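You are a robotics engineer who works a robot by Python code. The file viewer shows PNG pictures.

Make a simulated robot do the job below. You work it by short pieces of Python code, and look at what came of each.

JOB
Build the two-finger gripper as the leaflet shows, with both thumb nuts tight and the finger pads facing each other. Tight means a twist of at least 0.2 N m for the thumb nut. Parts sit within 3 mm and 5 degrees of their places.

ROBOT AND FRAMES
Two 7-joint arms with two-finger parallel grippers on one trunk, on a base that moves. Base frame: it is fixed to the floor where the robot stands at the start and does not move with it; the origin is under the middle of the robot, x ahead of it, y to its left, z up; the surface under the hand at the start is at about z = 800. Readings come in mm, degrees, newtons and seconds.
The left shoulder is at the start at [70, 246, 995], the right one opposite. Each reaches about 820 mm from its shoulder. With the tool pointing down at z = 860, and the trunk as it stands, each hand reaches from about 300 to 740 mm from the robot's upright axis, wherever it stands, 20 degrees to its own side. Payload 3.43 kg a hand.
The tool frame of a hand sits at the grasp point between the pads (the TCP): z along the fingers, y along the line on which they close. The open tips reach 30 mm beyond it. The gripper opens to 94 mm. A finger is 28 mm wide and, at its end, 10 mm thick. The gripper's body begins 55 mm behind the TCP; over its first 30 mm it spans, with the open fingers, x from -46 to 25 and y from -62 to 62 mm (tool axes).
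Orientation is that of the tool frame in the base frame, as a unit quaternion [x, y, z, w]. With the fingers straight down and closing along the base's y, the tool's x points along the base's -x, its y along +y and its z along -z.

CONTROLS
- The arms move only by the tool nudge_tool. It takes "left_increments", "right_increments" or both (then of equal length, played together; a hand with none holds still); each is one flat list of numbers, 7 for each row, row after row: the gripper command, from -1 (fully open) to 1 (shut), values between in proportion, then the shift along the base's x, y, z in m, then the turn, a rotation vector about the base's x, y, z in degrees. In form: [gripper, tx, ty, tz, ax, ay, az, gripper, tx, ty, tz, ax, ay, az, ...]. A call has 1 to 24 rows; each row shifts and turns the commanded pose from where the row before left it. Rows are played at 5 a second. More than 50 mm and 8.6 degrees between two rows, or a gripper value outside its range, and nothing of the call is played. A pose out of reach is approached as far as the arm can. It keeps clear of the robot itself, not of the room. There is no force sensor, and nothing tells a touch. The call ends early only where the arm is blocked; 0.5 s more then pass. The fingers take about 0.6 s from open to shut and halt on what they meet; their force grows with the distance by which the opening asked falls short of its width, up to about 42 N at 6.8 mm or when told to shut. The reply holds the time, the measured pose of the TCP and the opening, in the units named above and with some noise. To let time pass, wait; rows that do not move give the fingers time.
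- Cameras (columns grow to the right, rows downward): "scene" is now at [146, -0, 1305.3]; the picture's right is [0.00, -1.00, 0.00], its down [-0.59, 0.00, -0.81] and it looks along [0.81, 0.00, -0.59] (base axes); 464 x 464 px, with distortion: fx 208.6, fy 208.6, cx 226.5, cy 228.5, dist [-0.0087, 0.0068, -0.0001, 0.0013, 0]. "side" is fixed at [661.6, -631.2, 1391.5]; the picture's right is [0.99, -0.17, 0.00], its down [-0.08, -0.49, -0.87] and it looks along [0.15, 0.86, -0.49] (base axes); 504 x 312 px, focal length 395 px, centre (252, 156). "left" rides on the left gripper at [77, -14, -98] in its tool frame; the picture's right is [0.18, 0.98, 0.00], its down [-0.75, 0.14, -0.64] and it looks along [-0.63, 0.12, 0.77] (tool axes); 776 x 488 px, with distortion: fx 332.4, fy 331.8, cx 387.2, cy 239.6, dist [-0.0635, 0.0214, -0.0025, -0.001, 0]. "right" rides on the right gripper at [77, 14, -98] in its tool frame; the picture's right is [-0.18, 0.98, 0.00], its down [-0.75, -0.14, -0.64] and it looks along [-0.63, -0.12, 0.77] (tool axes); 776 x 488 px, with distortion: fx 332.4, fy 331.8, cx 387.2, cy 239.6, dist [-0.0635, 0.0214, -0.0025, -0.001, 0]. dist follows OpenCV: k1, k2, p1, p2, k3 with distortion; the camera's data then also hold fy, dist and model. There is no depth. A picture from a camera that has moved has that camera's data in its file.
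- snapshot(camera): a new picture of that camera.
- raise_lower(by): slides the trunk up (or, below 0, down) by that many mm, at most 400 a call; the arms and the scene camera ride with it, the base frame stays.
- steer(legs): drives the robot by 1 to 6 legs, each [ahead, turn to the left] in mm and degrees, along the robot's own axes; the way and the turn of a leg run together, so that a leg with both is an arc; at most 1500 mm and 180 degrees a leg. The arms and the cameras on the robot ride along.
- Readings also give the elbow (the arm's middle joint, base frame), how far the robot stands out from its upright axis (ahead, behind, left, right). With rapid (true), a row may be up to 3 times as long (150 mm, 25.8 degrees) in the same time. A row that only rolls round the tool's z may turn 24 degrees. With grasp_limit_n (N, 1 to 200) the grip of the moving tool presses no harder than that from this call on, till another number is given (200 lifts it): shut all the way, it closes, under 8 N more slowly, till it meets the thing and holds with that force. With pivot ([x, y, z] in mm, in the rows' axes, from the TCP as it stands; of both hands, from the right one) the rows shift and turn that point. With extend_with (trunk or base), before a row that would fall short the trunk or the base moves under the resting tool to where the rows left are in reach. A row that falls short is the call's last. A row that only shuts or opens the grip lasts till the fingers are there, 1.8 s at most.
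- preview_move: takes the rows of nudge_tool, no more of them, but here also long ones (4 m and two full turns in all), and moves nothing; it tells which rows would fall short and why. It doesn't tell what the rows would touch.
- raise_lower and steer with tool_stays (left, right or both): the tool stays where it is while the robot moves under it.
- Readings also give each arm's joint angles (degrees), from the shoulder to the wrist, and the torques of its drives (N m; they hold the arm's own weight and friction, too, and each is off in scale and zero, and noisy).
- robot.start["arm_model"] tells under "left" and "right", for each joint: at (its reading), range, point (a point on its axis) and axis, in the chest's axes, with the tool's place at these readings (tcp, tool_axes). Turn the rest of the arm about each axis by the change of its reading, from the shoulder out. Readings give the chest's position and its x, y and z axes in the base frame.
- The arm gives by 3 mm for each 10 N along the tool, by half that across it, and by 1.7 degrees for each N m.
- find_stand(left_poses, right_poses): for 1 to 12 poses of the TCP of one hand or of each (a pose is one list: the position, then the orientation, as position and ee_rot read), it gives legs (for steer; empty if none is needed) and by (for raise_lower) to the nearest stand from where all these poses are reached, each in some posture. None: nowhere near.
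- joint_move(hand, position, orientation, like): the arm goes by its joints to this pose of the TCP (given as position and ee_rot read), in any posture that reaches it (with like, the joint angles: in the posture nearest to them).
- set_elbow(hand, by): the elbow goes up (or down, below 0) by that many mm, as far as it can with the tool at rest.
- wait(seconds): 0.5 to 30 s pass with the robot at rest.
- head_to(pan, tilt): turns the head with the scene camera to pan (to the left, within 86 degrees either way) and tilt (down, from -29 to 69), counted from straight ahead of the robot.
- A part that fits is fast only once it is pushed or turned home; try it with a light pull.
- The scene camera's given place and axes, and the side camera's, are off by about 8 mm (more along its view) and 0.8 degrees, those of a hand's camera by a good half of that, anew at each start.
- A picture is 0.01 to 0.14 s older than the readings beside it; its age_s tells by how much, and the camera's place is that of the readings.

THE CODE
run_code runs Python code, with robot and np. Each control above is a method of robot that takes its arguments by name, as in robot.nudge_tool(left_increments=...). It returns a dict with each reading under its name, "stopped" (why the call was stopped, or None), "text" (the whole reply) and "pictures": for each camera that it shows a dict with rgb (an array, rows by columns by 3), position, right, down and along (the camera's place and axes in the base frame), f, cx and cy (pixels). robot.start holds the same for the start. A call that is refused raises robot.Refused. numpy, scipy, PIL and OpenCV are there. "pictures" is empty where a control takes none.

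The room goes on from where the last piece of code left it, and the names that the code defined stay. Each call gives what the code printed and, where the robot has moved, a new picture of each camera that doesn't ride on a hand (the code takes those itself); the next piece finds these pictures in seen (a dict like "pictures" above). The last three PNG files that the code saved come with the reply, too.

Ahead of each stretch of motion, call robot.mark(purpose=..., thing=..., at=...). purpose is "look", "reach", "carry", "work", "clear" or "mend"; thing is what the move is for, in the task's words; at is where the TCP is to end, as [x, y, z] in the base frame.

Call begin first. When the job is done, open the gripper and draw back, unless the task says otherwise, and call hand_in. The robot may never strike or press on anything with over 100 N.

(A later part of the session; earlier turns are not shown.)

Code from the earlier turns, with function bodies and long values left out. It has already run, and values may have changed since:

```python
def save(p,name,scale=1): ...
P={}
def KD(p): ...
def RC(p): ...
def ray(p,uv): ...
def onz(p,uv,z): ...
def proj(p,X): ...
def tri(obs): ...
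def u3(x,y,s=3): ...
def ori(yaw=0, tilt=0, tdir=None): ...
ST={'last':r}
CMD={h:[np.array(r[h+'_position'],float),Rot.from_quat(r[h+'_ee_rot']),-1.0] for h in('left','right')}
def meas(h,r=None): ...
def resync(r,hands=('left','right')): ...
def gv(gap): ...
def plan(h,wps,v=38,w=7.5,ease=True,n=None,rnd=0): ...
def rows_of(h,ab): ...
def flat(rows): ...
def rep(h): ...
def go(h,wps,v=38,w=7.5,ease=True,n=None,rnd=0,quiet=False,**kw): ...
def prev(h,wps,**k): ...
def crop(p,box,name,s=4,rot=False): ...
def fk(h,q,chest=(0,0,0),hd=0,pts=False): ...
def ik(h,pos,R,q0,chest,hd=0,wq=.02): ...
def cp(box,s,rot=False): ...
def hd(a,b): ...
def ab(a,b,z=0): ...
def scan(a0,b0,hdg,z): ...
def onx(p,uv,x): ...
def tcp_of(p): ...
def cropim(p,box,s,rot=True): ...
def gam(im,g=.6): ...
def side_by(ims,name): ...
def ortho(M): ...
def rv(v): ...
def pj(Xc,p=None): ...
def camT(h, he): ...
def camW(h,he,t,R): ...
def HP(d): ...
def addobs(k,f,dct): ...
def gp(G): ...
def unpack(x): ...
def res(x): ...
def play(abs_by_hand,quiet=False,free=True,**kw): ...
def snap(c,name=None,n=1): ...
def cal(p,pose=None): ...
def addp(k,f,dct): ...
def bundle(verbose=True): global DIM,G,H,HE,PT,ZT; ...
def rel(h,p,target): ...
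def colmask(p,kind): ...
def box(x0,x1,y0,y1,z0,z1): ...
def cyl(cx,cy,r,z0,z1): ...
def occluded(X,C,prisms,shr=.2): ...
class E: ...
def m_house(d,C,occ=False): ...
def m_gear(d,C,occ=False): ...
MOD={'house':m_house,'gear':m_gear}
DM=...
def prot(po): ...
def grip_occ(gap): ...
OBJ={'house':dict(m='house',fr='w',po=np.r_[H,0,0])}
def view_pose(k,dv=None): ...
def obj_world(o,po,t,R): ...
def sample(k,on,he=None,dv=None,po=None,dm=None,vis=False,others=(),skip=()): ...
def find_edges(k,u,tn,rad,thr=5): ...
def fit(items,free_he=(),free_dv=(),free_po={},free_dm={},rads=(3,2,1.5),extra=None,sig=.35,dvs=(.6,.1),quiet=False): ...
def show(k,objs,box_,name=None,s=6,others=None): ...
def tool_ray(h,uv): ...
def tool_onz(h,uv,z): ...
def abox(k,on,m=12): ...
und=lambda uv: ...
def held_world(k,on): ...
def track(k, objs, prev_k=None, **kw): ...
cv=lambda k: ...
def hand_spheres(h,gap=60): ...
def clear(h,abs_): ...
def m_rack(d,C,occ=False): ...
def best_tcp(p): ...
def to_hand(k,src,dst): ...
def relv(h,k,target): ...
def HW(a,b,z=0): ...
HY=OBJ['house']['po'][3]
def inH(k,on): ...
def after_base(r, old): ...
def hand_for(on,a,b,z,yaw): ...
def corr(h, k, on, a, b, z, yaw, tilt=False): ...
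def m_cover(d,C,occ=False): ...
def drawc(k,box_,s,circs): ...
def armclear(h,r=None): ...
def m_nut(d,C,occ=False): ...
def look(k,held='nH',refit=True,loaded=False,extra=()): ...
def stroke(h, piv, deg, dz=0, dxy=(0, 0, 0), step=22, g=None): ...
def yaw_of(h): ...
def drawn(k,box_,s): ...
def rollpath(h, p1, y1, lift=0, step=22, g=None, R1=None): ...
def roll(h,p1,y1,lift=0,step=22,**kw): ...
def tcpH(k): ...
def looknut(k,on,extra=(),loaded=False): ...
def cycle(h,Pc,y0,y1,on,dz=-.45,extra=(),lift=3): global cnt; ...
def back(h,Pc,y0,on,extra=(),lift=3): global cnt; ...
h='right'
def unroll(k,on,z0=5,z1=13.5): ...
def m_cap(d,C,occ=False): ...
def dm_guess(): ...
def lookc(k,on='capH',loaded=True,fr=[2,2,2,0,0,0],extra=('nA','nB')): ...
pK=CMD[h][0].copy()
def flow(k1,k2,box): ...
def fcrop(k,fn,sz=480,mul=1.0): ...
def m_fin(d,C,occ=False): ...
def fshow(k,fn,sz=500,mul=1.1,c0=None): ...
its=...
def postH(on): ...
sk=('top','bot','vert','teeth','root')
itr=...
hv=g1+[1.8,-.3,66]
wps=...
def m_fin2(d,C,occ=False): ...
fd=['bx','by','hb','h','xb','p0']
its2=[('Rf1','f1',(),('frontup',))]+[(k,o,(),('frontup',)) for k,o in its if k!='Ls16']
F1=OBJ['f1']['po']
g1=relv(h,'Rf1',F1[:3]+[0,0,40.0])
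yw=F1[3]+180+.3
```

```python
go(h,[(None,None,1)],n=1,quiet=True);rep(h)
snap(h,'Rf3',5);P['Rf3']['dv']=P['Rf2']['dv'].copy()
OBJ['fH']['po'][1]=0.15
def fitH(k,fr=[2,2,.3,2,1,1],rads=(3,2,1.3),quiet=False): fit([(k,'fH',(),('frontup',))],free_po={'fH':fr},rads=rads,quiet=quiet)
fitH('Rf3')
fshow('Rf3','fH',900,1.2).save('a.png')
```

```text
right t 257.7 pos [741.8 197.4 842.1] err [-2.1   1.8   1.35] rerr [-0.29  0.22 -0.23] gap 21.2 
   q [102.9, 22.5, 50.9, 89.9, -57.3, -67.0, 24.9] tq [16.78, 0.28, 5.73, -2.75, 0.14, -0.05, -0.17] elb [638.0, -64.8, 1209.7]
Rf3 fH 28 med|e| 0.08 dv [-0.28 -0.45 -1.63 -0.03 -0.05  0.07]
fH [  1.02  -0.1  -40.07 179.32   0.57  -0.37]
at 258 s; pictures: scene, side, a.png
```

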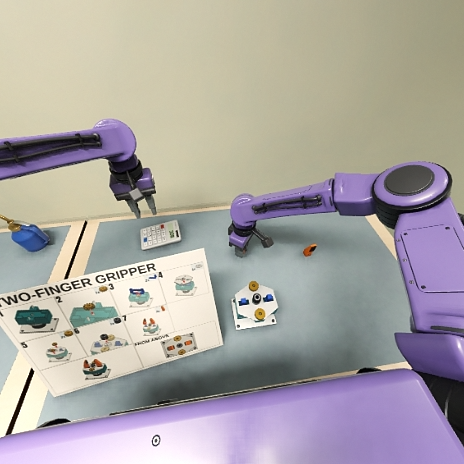

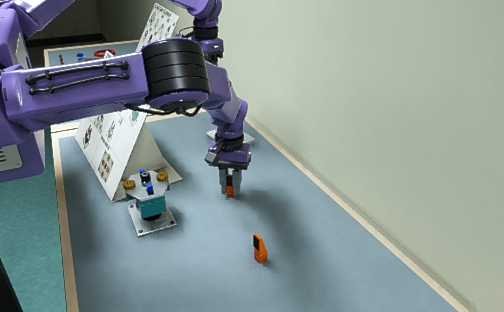

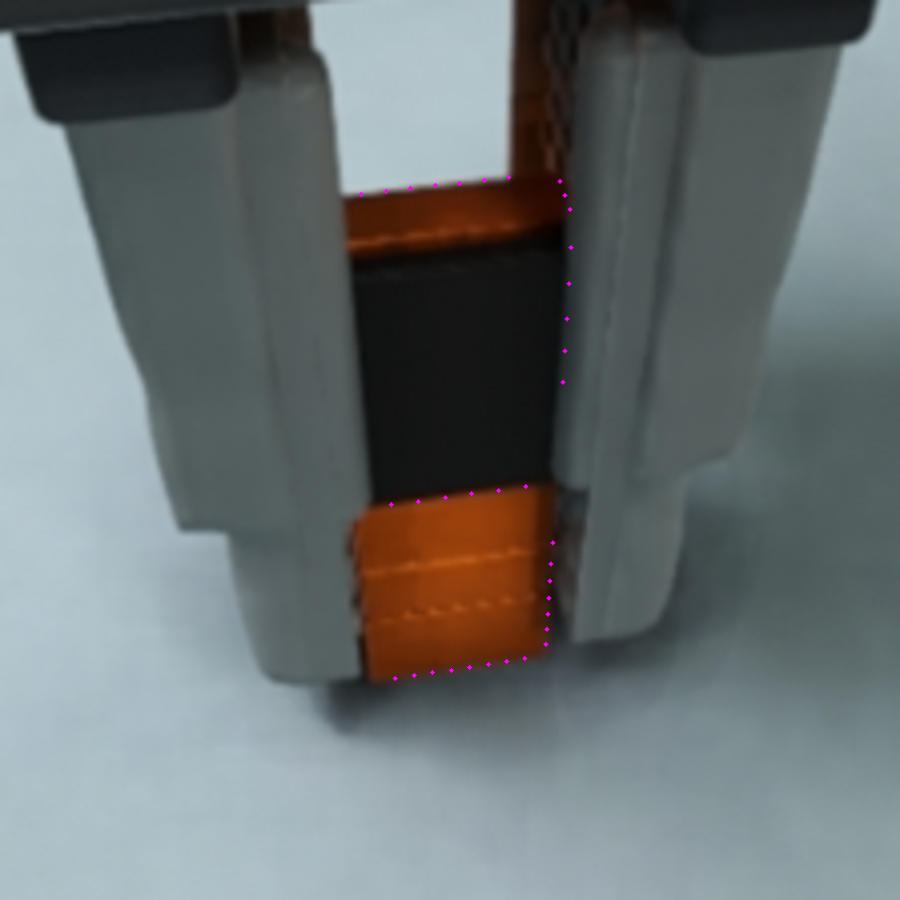

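```python
OBJ['fH']['po'][1:]=[0.1,-40.0,179.7,0,0]
pL=postH('r2')
tp,tR=hand_for('fH',pL[0],pL[1],31,-90);tp=tp-np.array([-2.5,.5,.6]);print(tp,yaw_of(h))
robot.mark(purpose='carry',thing='first orange finger',at=list(map(float,tp-[0,0,20])))
wps=[(CMD[h][0]+[0,0,40],None,None),(np.array([670,180,965.]),ori(86),None),(tp+[35,4,16],ori(103),None),(tp,tR,None)]
print(clear(h,plan(h,wps,v=30,rnd=.7)))
go(h,wps,v=30,rnd=.7,quiet=True);rep(h);print(armclear(h))
def lookf(k,loaded=False,extra=()):
    snap(h,k,5)
    if loaded: P[k]['loaded']=1
    oth=('fH','nA','nB','cap')+tuple(extra)
    fit([(k,'house',oth+('cover','r1','r2')),(k,'cover',oth+('r1','r2'),('bosstop','bot','hole','spig')),(k,'cap',oth,('bot',))],free_dv=[k],rads=(5,3,1.5),dvs=(1.5,.15),quiet=True)
    print(k,'part',inH(k,'fH'),'true-cmd',view_pose(k)[0]-CMD[h][0])
lookf('Rp1')
show('Rp1',['fH','cover','r1','r2','cap','nA','nB'],(270,130,510,380),'a.png',4)
```

```text
[538.09 172.02 958.59] 68.05987345119317
[111 114 104  88  76  68  55  41  36  40  43]
right t 260.4 pos [536.8 172.1 958.7] err [-1.29  0.08  0.11] rerr [-0.23 -0.11 -0.55] gap 21.2 
   q [124.2, 31.9, 59.3, 135.5, -55.2, -74.3, 22.8] tq [10.76, 1.35, 4.56, -2.17, 0.1, 0.06, -0.2] elb [599.8, -124.4, 1296.6]
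[406, 140]
Rp1 part [ -0.63  33.1   30.4  -90.55  -0.29  -0.11] true-cmd [-2.48  0.14  0.  ]
at 260 s; pictures: scene, side, a.png
```

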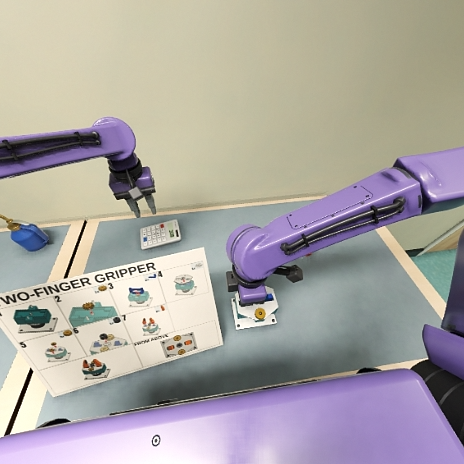

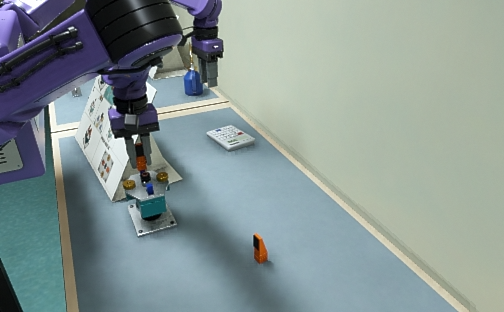

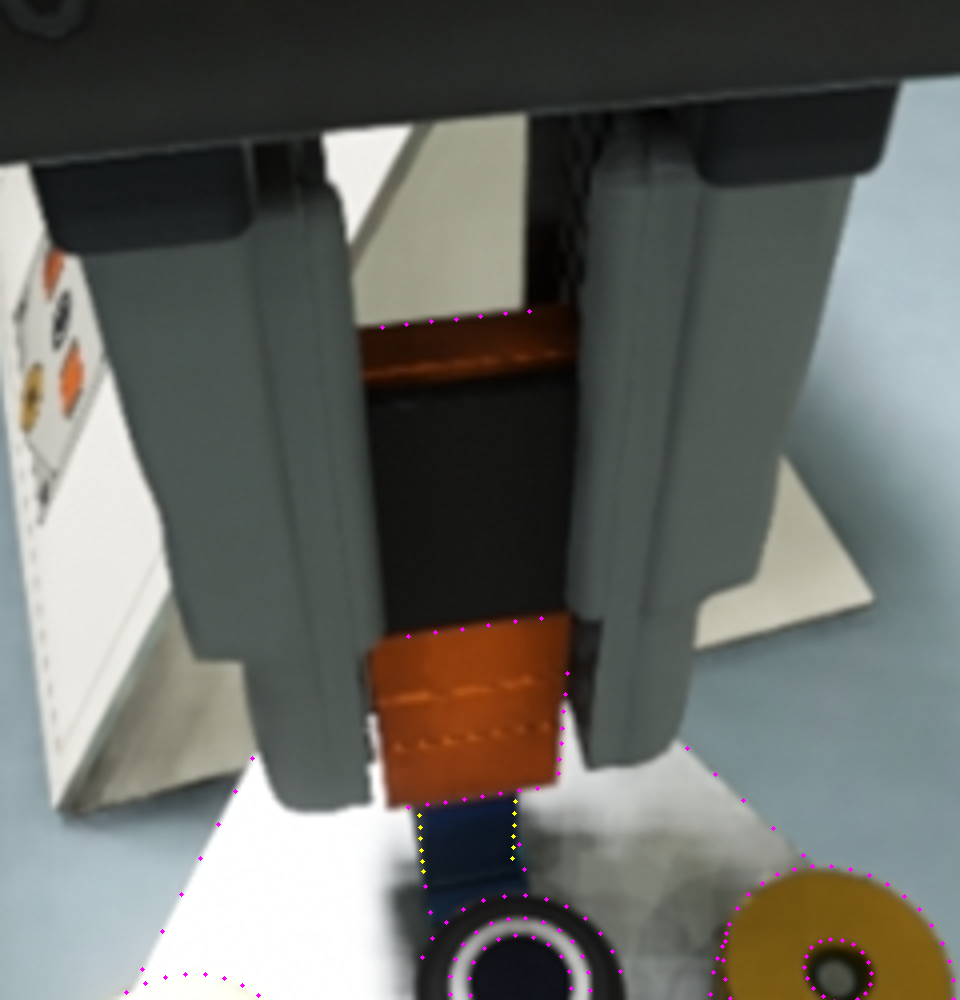

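```python
def fitH(k,fr=[2,2,0,2,0,0],rads=(2,1.3),quiet=False,skip=('frontup','front','slope')):
    g=P[k]['rd'];P[k].setdefault('bt',best_tcp(P[k]));P[k]['rd']=dict(g,right_finger_gap=27)
    try: fit([(k,'fH',(),skip)],free_po={'fH':fr},rads=rads,quiet=quiet)
    finally: P[k]['rd']=g
fitH('Rp1',[2,2,0,2,0,1])
print(inH('Rp1','fH'))
r2o=OBJ['r2']['po'].copy()
fit([('Rp1','r2',('cover','fH','cap'),sk)]+[i for i in itr if i[1]=='r2'],free_po={'r2':[2,2,0,1,0,0]},rads=(2,1.3),quiet=True);print(postH('r2'))
g=P['Rp1']['rd'];P['Rp1']['rd']=dict(g,right_finger_gap=27)
show('Rp1',['fH','r2'],(350,140,440,240),'a.png',10,others=['cover','fH','cap']);P['Rp1']['rd']=g
```

```text
Rp1 fH 47 med|e| 0.24 dv [-0.95  0.09  0.45 -0.06 -0.09 -0.03]
fH [  0.87  -0.01 -40.   179.06   0.    -0.45]
[ -0.52  32.95  30.4  -91.19  -0.74  -0.1 ]
[ -0.62  33.64  -9.3  -91.25]
at 260 s; pictures: a.png
```

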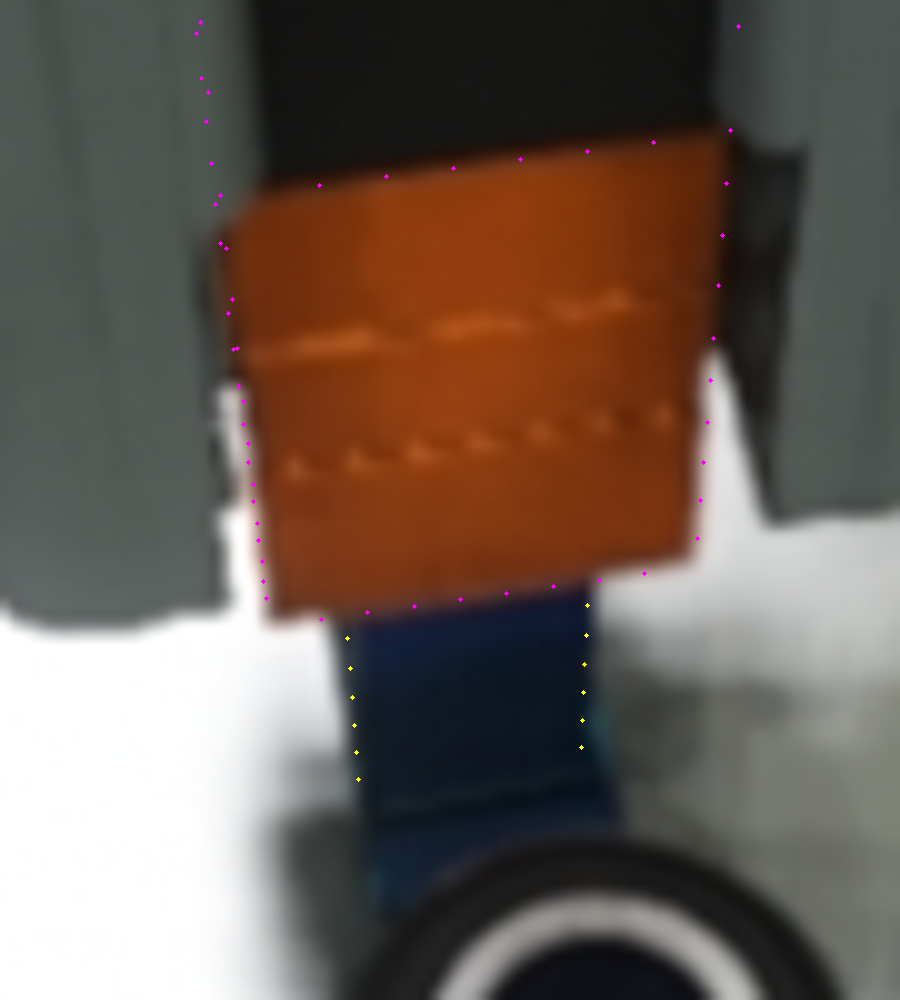

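```python
OBJ['fH']['po'][:]=[.95,.03,-40,179.4,0,0]
p,R=corr(h,'Rp1','fH',-.62,33.64,24.6,-90.3)
go(h,[(p,R,None)],n=2,quiet=True);rep(h)
lookf('Rp2')
def showf(k,objs=('fH','r2'),box_=(340,130,450,250),s=8):
    g=P[k]['rd'];P[k]['rd']=dict(g,right_finger_gap=27)
    try: show(k,list(objs),box_,'a.png',s,others=['cover','fH','cap'])
    finally: P[k]['rd']=g
showf('Rp2')
```

```text
right t 261.2 pos [536.6 172.7 952.5] err [-1.26  0.11 -0.29] rerr [-0.25  0.04 -0.6 ] gap 21.2 
   q [123.4, 31.4, 58.9, 135.3, -56.4, -73.7, 22.5] tq [10.85, 1.04, 4.63, -2.19, 0.01, 0.04, -0.16] elb [601.1, -119.5, 1294.2]
Rp2 part [ -0.31  33.88  24.77 -90.39  -0.34  -0.05] true-cmd [-2.21  0.51  0.18]
at 261 s; pictures: scene, side, a.png
```

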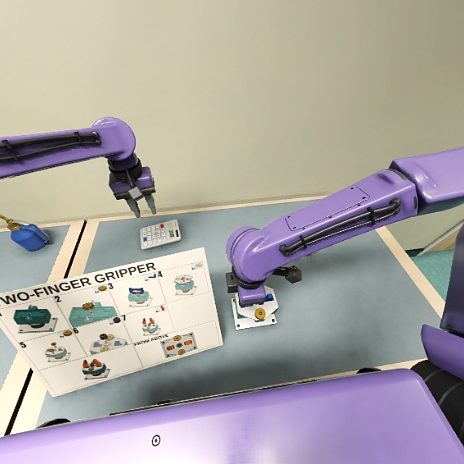

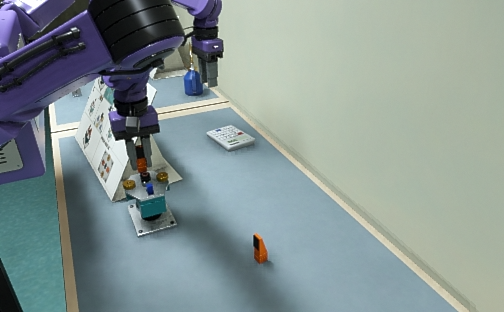

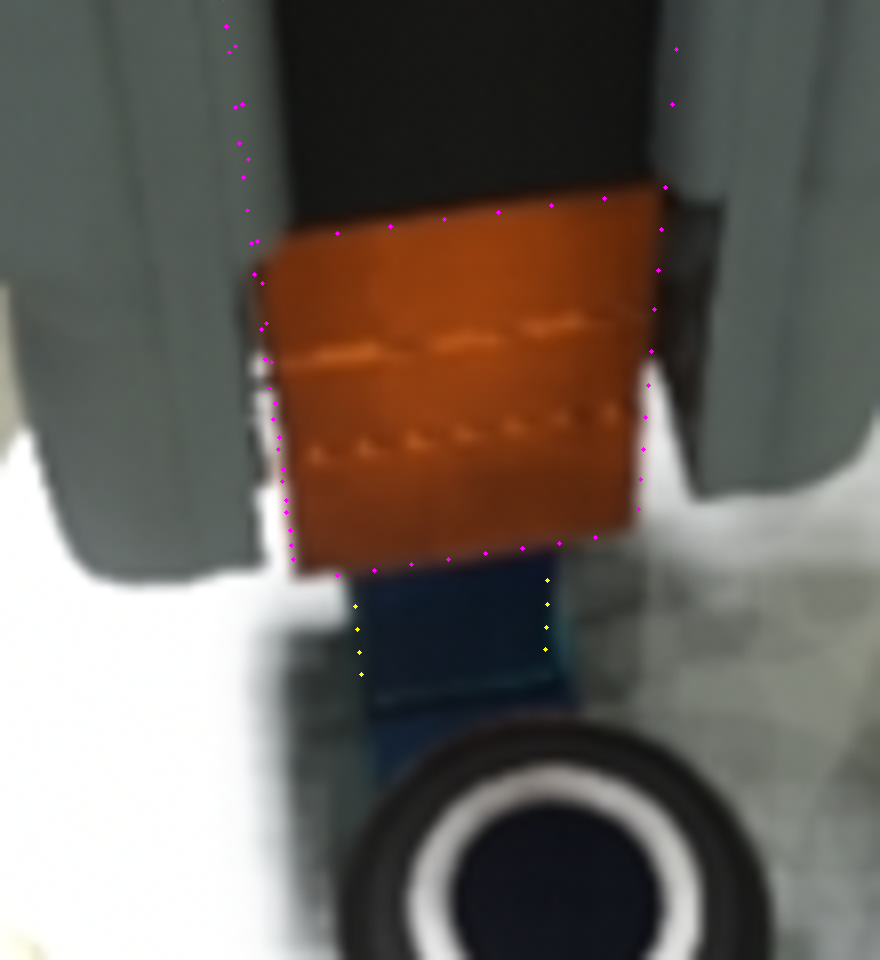

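```python
p,R=corr(h,'Rp2','fH',-.5,33.64,18.0,-90.3)
robot.mark(purpose='work',thing='first orange finger',at=list(map(float,p-[0,0,8])))
go(h,[(p,R,None)],n=3,quiet=True);rep(h)
lookf('Rp3',loaded=True);po_=OBJ['fH']['po'].copy();fitH('Rp3',[1,1,1,1,1,1]);OBJ['fH']['po']=po_
showf('Rp3')
```

```text
right t 262.0 pos [535.6 173.1 946.3] err [-2.14  0.79  0.28] rerr [-0.32 -0.05 -0.29] gap 21.2 
   q [121.6, 31.3, 58.8, 135.2, -58.5, -73.7, 23.2] tq [10.79, 0.38, 4.81, -2.0, 0.08, 0.01, -0.22] elb [607.9, -117.6, 1287.4]
Rp3 part [ -1.12  33.86  18.57 -89.88  -0.33  -0.04] true-cmd [-2.86  0.54  0.75]
Rp3 fH 50 med|e| 0.19 dv [ 0.23 -0.13  0.03 -0.03 -0.08  0.04]
fH [  1.    -0.13 -40.65 178.51   0.09  -0.96]
at 262 s; pictures: scene, side, a.png
```

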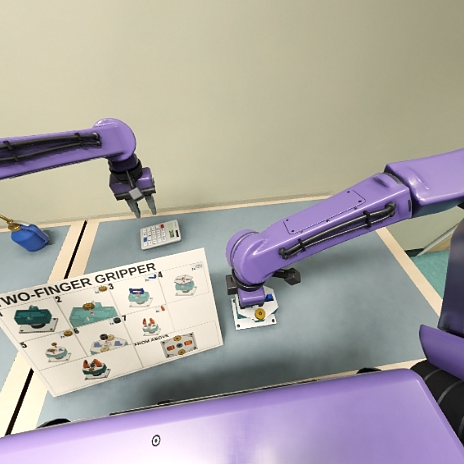

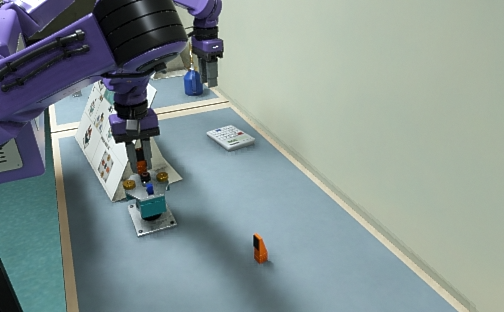

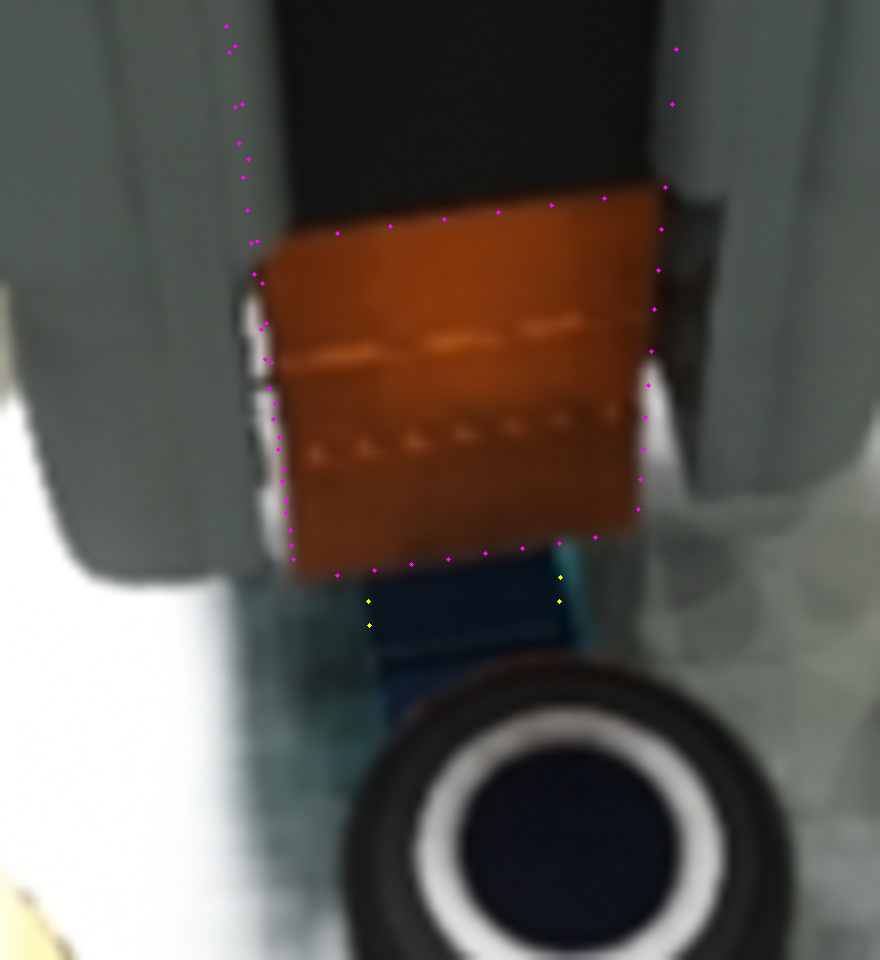

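```python
p,R=corr(h,'Rp3','fH',-.7,33.7,8.5,-90.1)
go(h,[(p,R,None)],n=4,quiet=True);rep(h)
lookf('Rp4',loaded=True);print(flow('Rp3','Rp4',(378,192,412,215)),flow('Rp3','Rp4',(378,275,412,305)))
showf('Rp4')
```

```text
right t 263.2 pos [536.4 173.1 940.3] err [-1.79  0.83  4.36] rerr [-0.2  -0.28 -0.39] gap 21.2 
   q [120.9, 30.7, 57.9, 135.0, -60.2, -72.7, 23.8] tq [9.22, -0.37, 2.22, -1.67, 0.08, 0.2, -0.15] elb [606.3, -113.0, 1285.4]
Rp4 part [ -0.83  34.06  11.54 -90.28  -0.33  -0.21] true-cmd [-3.2   0.82  3.79]
(array([0.1 , 0.21], dtype=float32), 0.872) (array([0.07, 0.03], dtype=float32), 0.999)
at 263 s; pictures: scene, side, a.png
```

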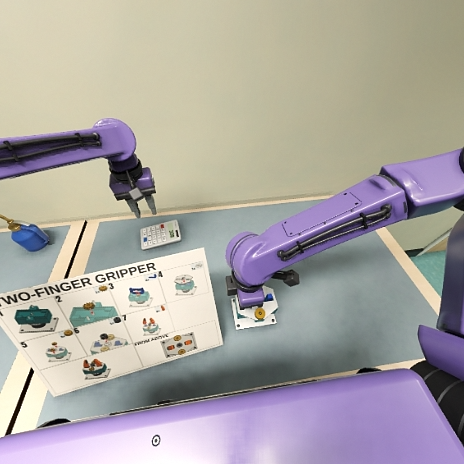

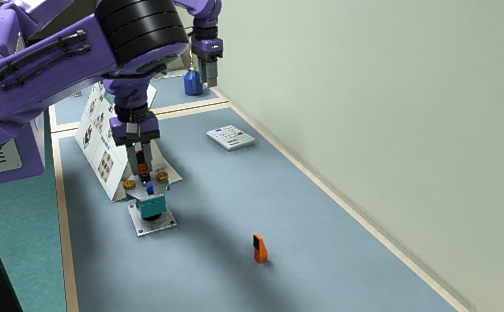

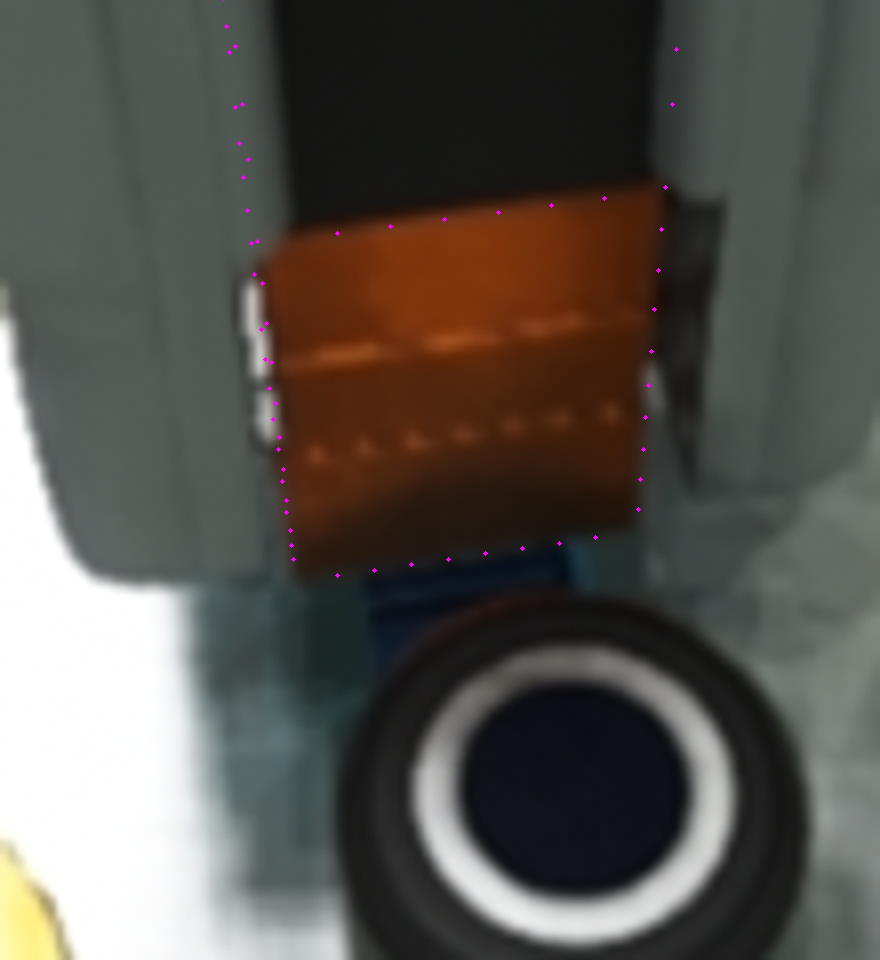

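```python
pF=CMD[h][0].copy()
go(h,[(pF-[0,0,4],None,None)],n=2,quiet=True);rep(h)
lookf('Rp5',loaded=True);print('part',flow('Rp4','Rp5',(378,275,412,305)),'cap',flow('Rp4','Rp5',(355,120,400,165)))
showf('Rp5')
# height of the seam line on the finger's front
c=cv('Rp2');Ro,to=held_world('Rp2','fH');f=cp((340,130,450,250),8,True)
for z in(10,11,12,13,14,20,21,22): 
    uu=proj(c,(to+Ro@[9.87,0,z])[None])[0];print(z,(450-uu[0]-.5)*8,(250-uu[1]-.5)*8)
```

```text
right t 263.8 pos [536.2 173.2 940.2] err [-1.99  0.93  8.26] rerr [-0.18 -0.44 -0.39] gap 21.2 
   q [121.0, 30.5, 57.9, 135.0, -60.4, -72.6, 24.0] tq [7.08, -1.23, 0.29, -1.15, 0.03, 0.54, -0.21] elb [609.7, -112.5, 1285.6]
Rp5 part [ -0.93  34.17  11.51 -90.26  -0.38  -0.37] true-cmd [-3.45  0.9   7.76]
part (array([-0.02,  0.  ], dtype=float32), 1.0) cap (array([-0.45, -0.27], dtype=float32), 0.996)
10 466.06523885676734 463.4084487825826
11 465.9399072636552 453.5155290569587
12 465.8133324773253 443.5136033357046
13 465.6854968588541 433.4009119691634
14 465.5563824579194 423.1756585878775
20 464.75379558694067 359.3548744402217
21 464.6151996170224 348.2881035313135
22 464.4751692865184 337.0929612284849
at 264 s; pictures: scene, side, a.png
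```

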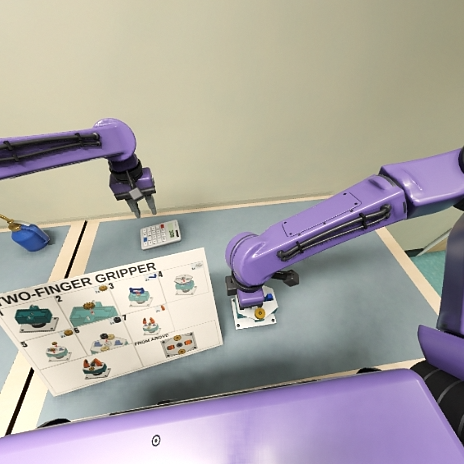

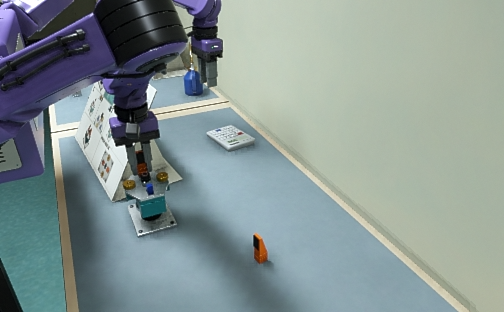

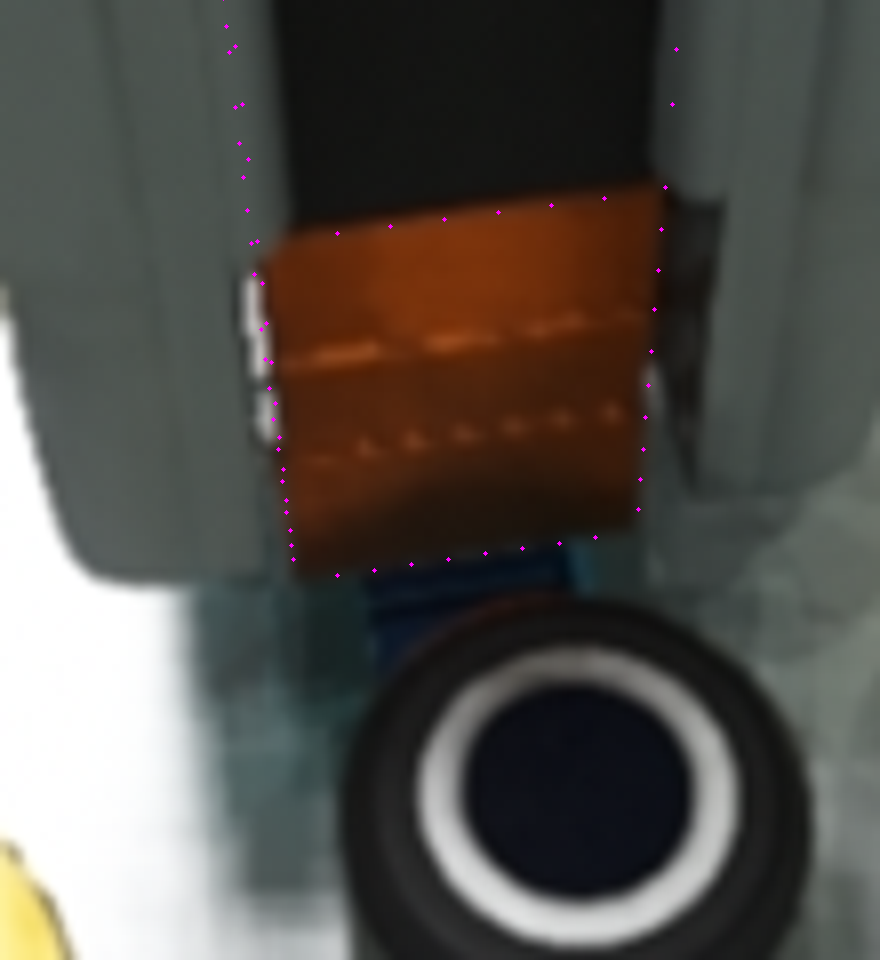

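```python
go(h,[(pF+[0,0,3.3+2.3],None,None)],n=2,quiet=True);rep(h)
lookf('Rp6',loaded=True);print('part',flow('Rp5','Rp6',(378,275,412,305)),'cap',flow('Rp5','Rp6',(355,120,400,165)))
showf('Rp6')
```

```text
right t 264.6 pos [536.9 173.2 940.8] err [-1.29  0.93 -0.74] rerr [-0.25  0.04 -0.46] gap 21.2 
   q [121.3, 30.8, 57.9, 135.0, -59.6, -72.5, 23.4] tq [11.7, 1.53, 5.54, -2.15, -0.02, 0.03, -0.23] elb [607.6, -116.5, 1286.0]
Rp6 part [ -0.64  34.12  12.17 -90.26  -0.25   0.12] true-cmd [-2.8   0.93 -1.18]
part (array([ 0.04, -0.01], dtype=float32), 1.0) cap (array([ 1.37, -0.57], dtype=float32), 0.995)
at 265 s; pictures: scene, side, a.png
```

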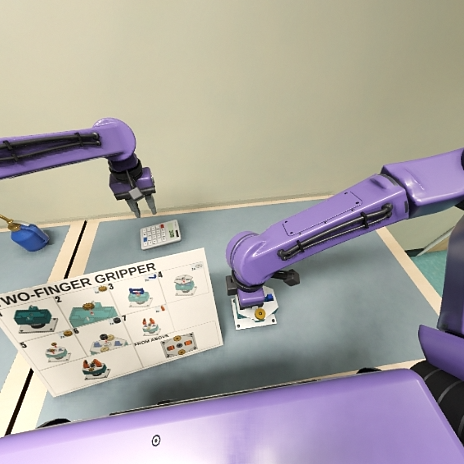

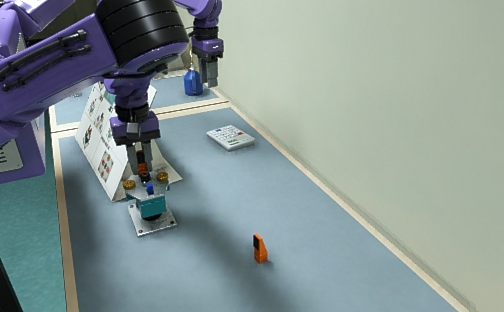

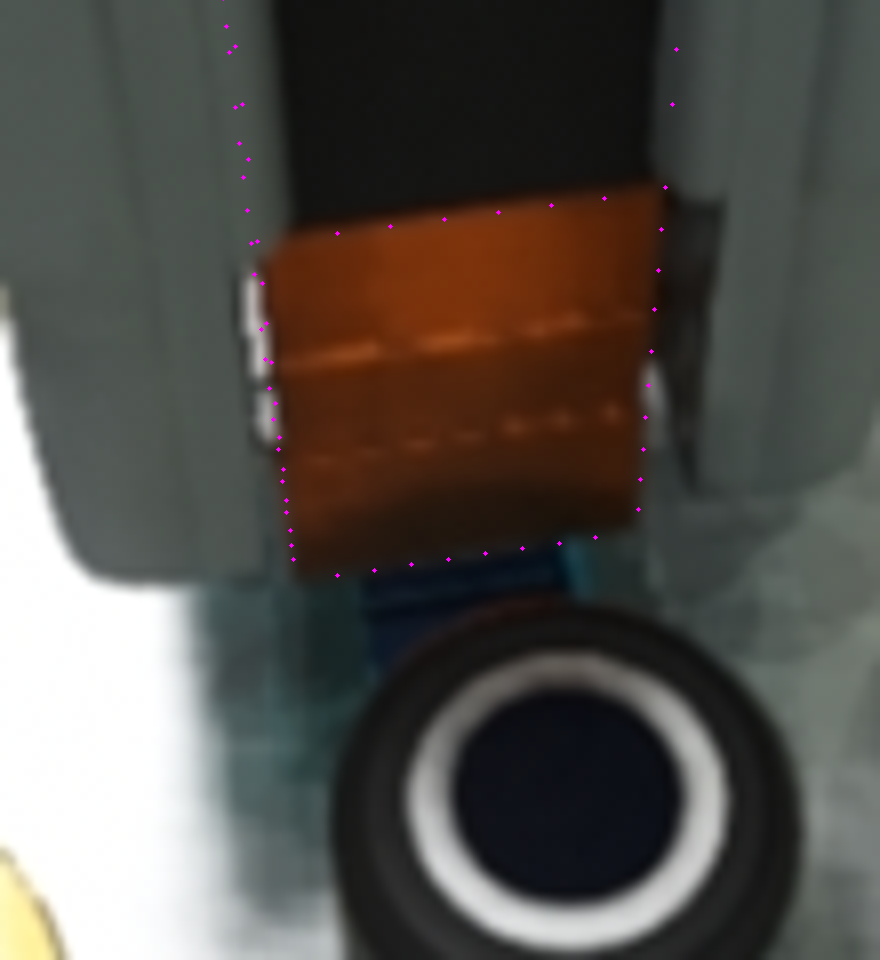

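```python
OBJ['fL']=dict(m='fin',fr='w',po=np.r_[HW(-.7,34.0,11.5),HY-90.2,0,0])
F2=OBJ['f2']['po'];g2=F2[:3]+[1.8,-.3,40];hv=g2+[0,0,66]
pN=pF+[0,0,3.4]
wps=[(pN+[0,0,72],None,gv(34)),(np.array([660,70,1000.]),ori(155),gv(40)),(hv+[-14,12,22],ori(200),gv(44)),(hv,ori(F2[3]+360),gv(44))]
print(clear(h,plan(h,wps,v=32,rnd=.6)))
robot.mark(purpose='clear',thing='first orange finger',at=list(map(float,pN+[0,0,72])))
go(h,[(pN,None,gv(34))],n=1,quiet=True);print(ST['last']['right_finger_gap'])
robot.mark(purpose='reach',thing='second orange finger',at=list(map(float,g2)))
ab=plan(h,wps,v=32,w=8,rnd=.6);print(len(ab));print(np.array([a[0] for a in ab[:6]]))
```

```text
[ 43  55  63  73  87 102 118 135 153 170 188 207 227 247 269 290 299]
34.0
16
[[ 538.19  172.27  956.7 ]
 [ 538.19  172.27  988.27]
 [ 544.91  166.63 1008.57]
 [ 563.5   151.02 1008.99]
 [ 583.45  134.27 1007.13]
 [ 603.4   117.53 1005.27]]
at 265 s; pictures: scene, side
```

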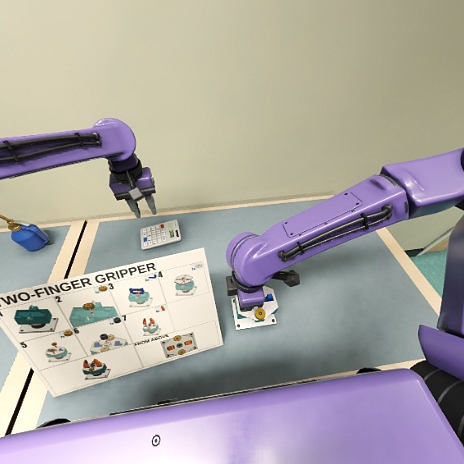

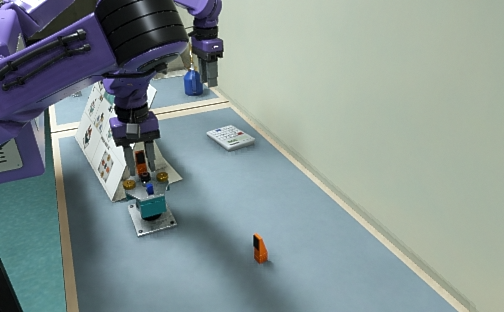

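```python
wps[0]=(pN+[0,0,82],None,gv(34))
go(h,wps,v=28,w=8,rnd=.6,quiet=True);rep(h)
snap(h,'Rf4',5)
fit([('Rf4','f2')],free_dv=['Rf4'],rads=(5,3,1.5),dvs=(2,.15))
fit([('Rf4','f2')],free_po={'f2':[1,1,0,3,0,0]},rads=(2,1.3))
fshow('Rf4','f2',900,1.2).save('a.png')
```

```text
right t 269.1 pos [771.7 -37.2 905.4] err [-3.31 -0.01 -0.7 ] rerr [ 0.5  -0.12 -0.3 ] gap 42.9 
   q [102.1, 69.3, 65.6, 105.7, -62.4, -90.5, -127.2] tq [12.2, -0.71, 6.89, -0.74, 0.01, 0.09, -0.25] elb [544.3, -275.3, 1176.1]
Rf4 f2 87 med|e| 0.18 dv [-1.45  0.66 -0.58  0.01  0.23  0.23]
Rf4 f2 87 med|e| 0.19 dv [-1.45  0.66 -0.58  0.01  0.23  0.23]
f2 [ 773.22  -36.89  800.1  -155.3     0.      0.  ]
at 269 s; pictures: scene, side, a.png
```

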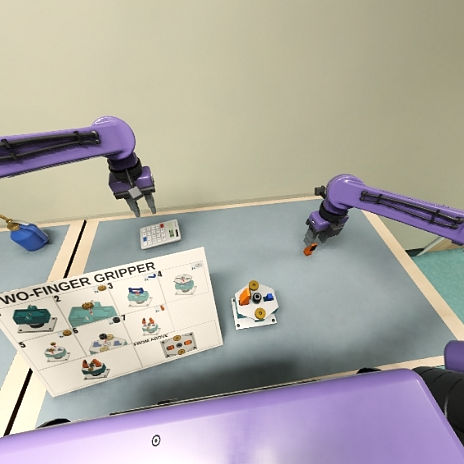

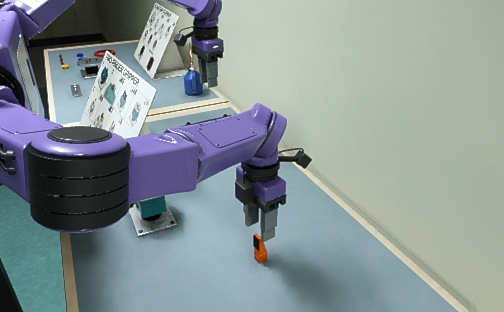

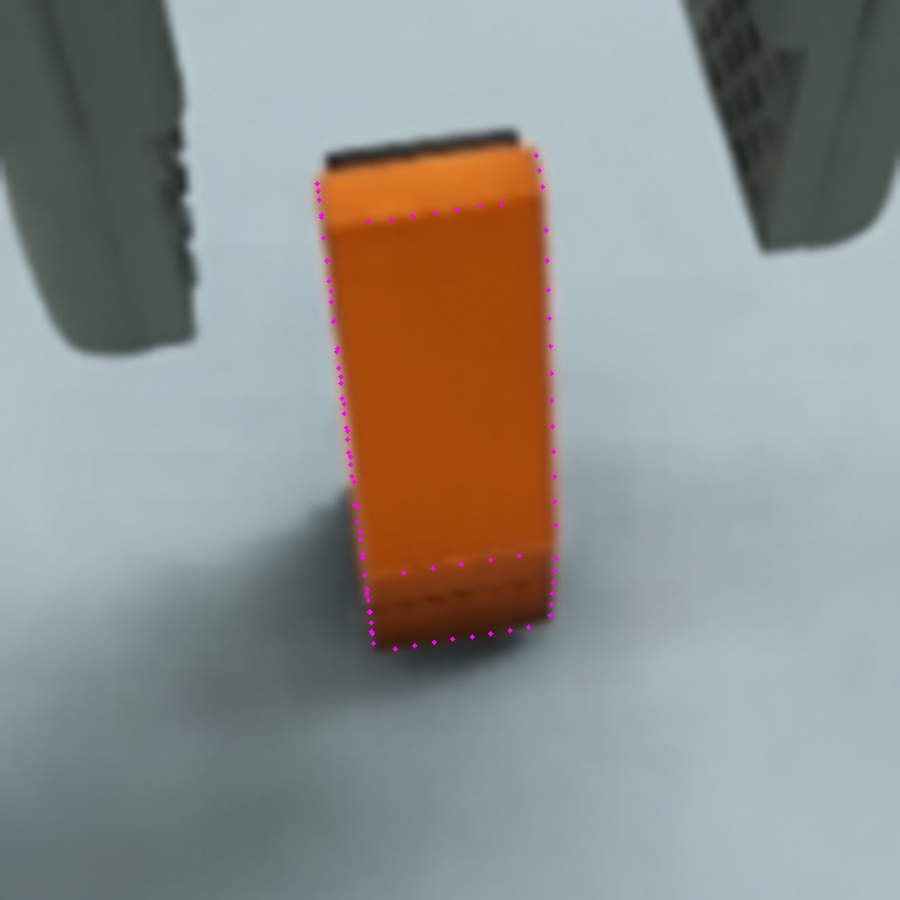

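```python
F2=OBJ['f2']['po'];print(view_pose('Rf4')[0]-CMD[h][0])
g2=relv(h,'Rf4',F2[:3]+[0,0,40.0])+[-.8,0,-.5];yw=F2[3]+360+.3
robot.mark(purpose='reach',thing='second orange finger',at=list(map(float,g2)))
go(h,[(g2,ori(yw),None)],v=14,quiet=True);rep(h)
snap(h,'Rf5',5)
fit([('Rf5','f2')],free_dv=['Rf5'],rads=(5,3,1.5),dvs=(2,.15))
print(to_hand('Rf5','f2','fH'))
fshow('Rf5','f2',900,1.2).save('a.png')
```

```text
[-5.03  0.44 -1.12]
right t 270.7 pos [775.4 -36.2 841.8] err [-2.05  1.13  1.08] rerr [ 0.39 -0.15 -0.18] gap 42.9 
   q [95.6, 65.6, 62.3, 101.3, -69.7, -79.1, -131.2] tq [12.71, -0.46, 6.59, -0.64, 0.0, 0.1, -0.21] elb [556.5, -262.9, 1160.4]
Rf5 f2 85 med|e| 0.28 dv [-3.49  0.28 -1.18 -0.03  0.08  0.4 ]
[ -0.54   0.7  -39.46  -0.5    0.34  -0.2 ]
at 271 s; pictures: scene, side, a.png
```

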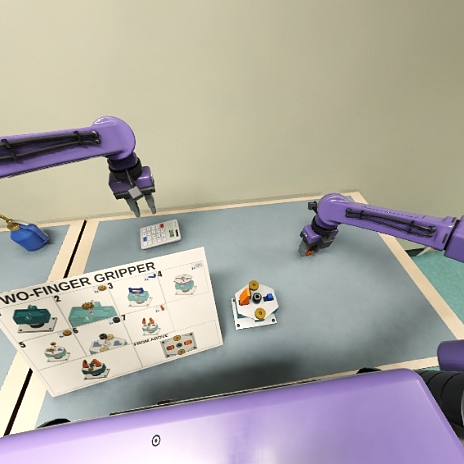

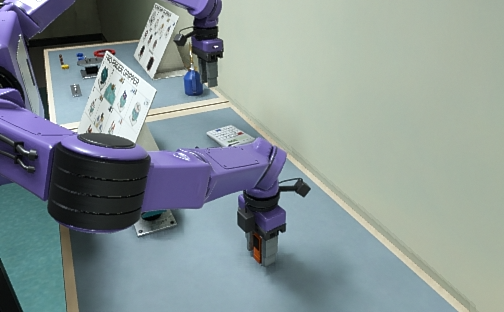

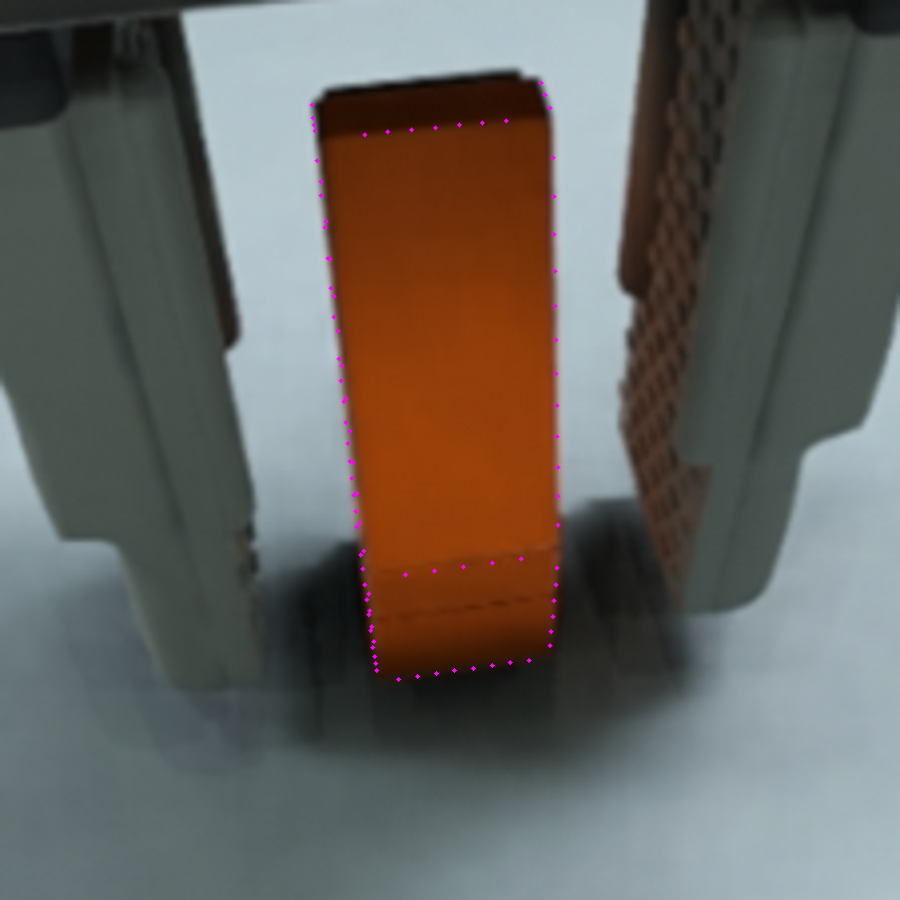

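```python
go(h,[(None,None,1)],n=1,quiet=True);rep(h)
snap(h,'Rf6',5);P['Rf6']['dv']=P['Rf5']['dv'].copy()
its3=[('Rf1','f1',(),('frontup',)),('Rf2','f1',(),('frontup',)),('Rf4','f2',(),('frontup',)),('Rf5','f2',(),('frontup',))]+[(k,o,(),('frontup',)) for k,o in its if k in('Rh13','RBm36','Rc1','Rg4','Rg5','RB30','RB0','RC15')]
fit(its3,free_dv=['Rc1','Rg4','Rg5','Rf1','Rf2','Rf4','Rf5'],free_po={'f1':[3,3,0,5,0,0],'f2':[3,3,0,5,0,0]},free_dm={'fin':fd},rads=(2,1.3),dvs=(1.0,.15))
print(to_hand('Rf2','f1','tmp'));print(to_hand('Rf5','f2','fH'))
OBJ['fH']['po'][1]=0.05
fitH('Rf6',[2,2,0,2,0,0],rads=(3,2,1.3),skip=('frontup','front','slope'))
g=P['Rf6']['rd'];P['Rf6']['rd']=dict(g,right_finger_gap=27);fshow('Rf6','fH',900,1.1).save('a.png');P['Rf6']['rd']=g
```

```text
right t 271.6 pos [775.5 -36.2 841.6] err [-1.95  1.13  0.88] rerr [ 0.41 -0.26 -0.05] gap 21.8 
   q [95.6, 65.6, 62.3, 101.3, -69.7, -79.0, -131.3] tq [13.16, -0.26, 6.57, -0.56, 0.09, 0.05, -0.19] elb [556.5, -262.9, 1160.4]
Rf1 f1 61 med|e| 0.14 dv [-0.9   1.33 -0.81 -0.    0.13  0.06]
Rf2 f1 73 med|e| 0.22 dv [-0.63 -0.49 -1.36 -0.08  0.01  0.11]
Rf4 f2 80 med|e| 0.16 dv [-1.55  0.82 -0.18 -0.06  0.16  0.12]
Rf5 f2 76 med|e| 0.24 dv [-3.6   0.35 -0.91 -0.01 -0.    0.33]
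Rh13 f1 61 med|e| 0.24 dv [-0.61 -0.02  0.48  0.19  0.03 -0.13]
RBm36 f1 68 med|e| 0.2 dv [-0.56 -0.75 -0.54 -0.06 -0.02  0.01]
Rc1 f2 53 med|e| 0.15 dv [-3.18  1.18 -0.91  0.19 -0.1  -0.23]
Rg4 f2 52 med|e| 0.13 dv [-1.27  0.13 -2.05  0.16 -0.02  0.02]
Rg5 f2 57 med|e| 0.16 dv [-1.09  1.08 -1.85 -0.07  0.05 -0.03]
RB30 f2 55 med|e| 0.14 dv [-0.99 -0.31 -0.95 -0.07 -0.15  0.04]
RB0 f2 68 med|e| 0.18 dv [-0.14 -0.93 -0.41  0.03 -0.12  0.01]
RC15 f2 68 med|e| 0.23 dv [ 0.32 -0.72 -0.97  0.09 -0.13 -0.01]
f1 [ 741.65  196.91  800.1  -111.96    0.      0.  ]
f2 [ 773.08  -36.85  800.1  -155.18    0.      0.  ]
fin {'bx': 9.84, 'by': 9.76, 'hb': 20.61, 'h': 65.15, 'xb': 4.13, 'xf': 9.72, 'ty': 9.29, 'pt': 2.6, 'py': 8.83, 'p0': 35.84, 'p1': 64.38}
[   1.4    -0.83  -40.2  -179.97   -0.05    0.44]
[ -0.43   0.7  -39.73  -0.32   0.33  -0.29]
Rf6 fH 36 med|e| 0.34 dv [-3.49  0.28 -1.18 -0.03  0.08  0.4 ]
fH [ -0.58   0.82 -39.73  -1.87   0.33  -0.29]
at 272 s; pictures: scene, side, a.png
```

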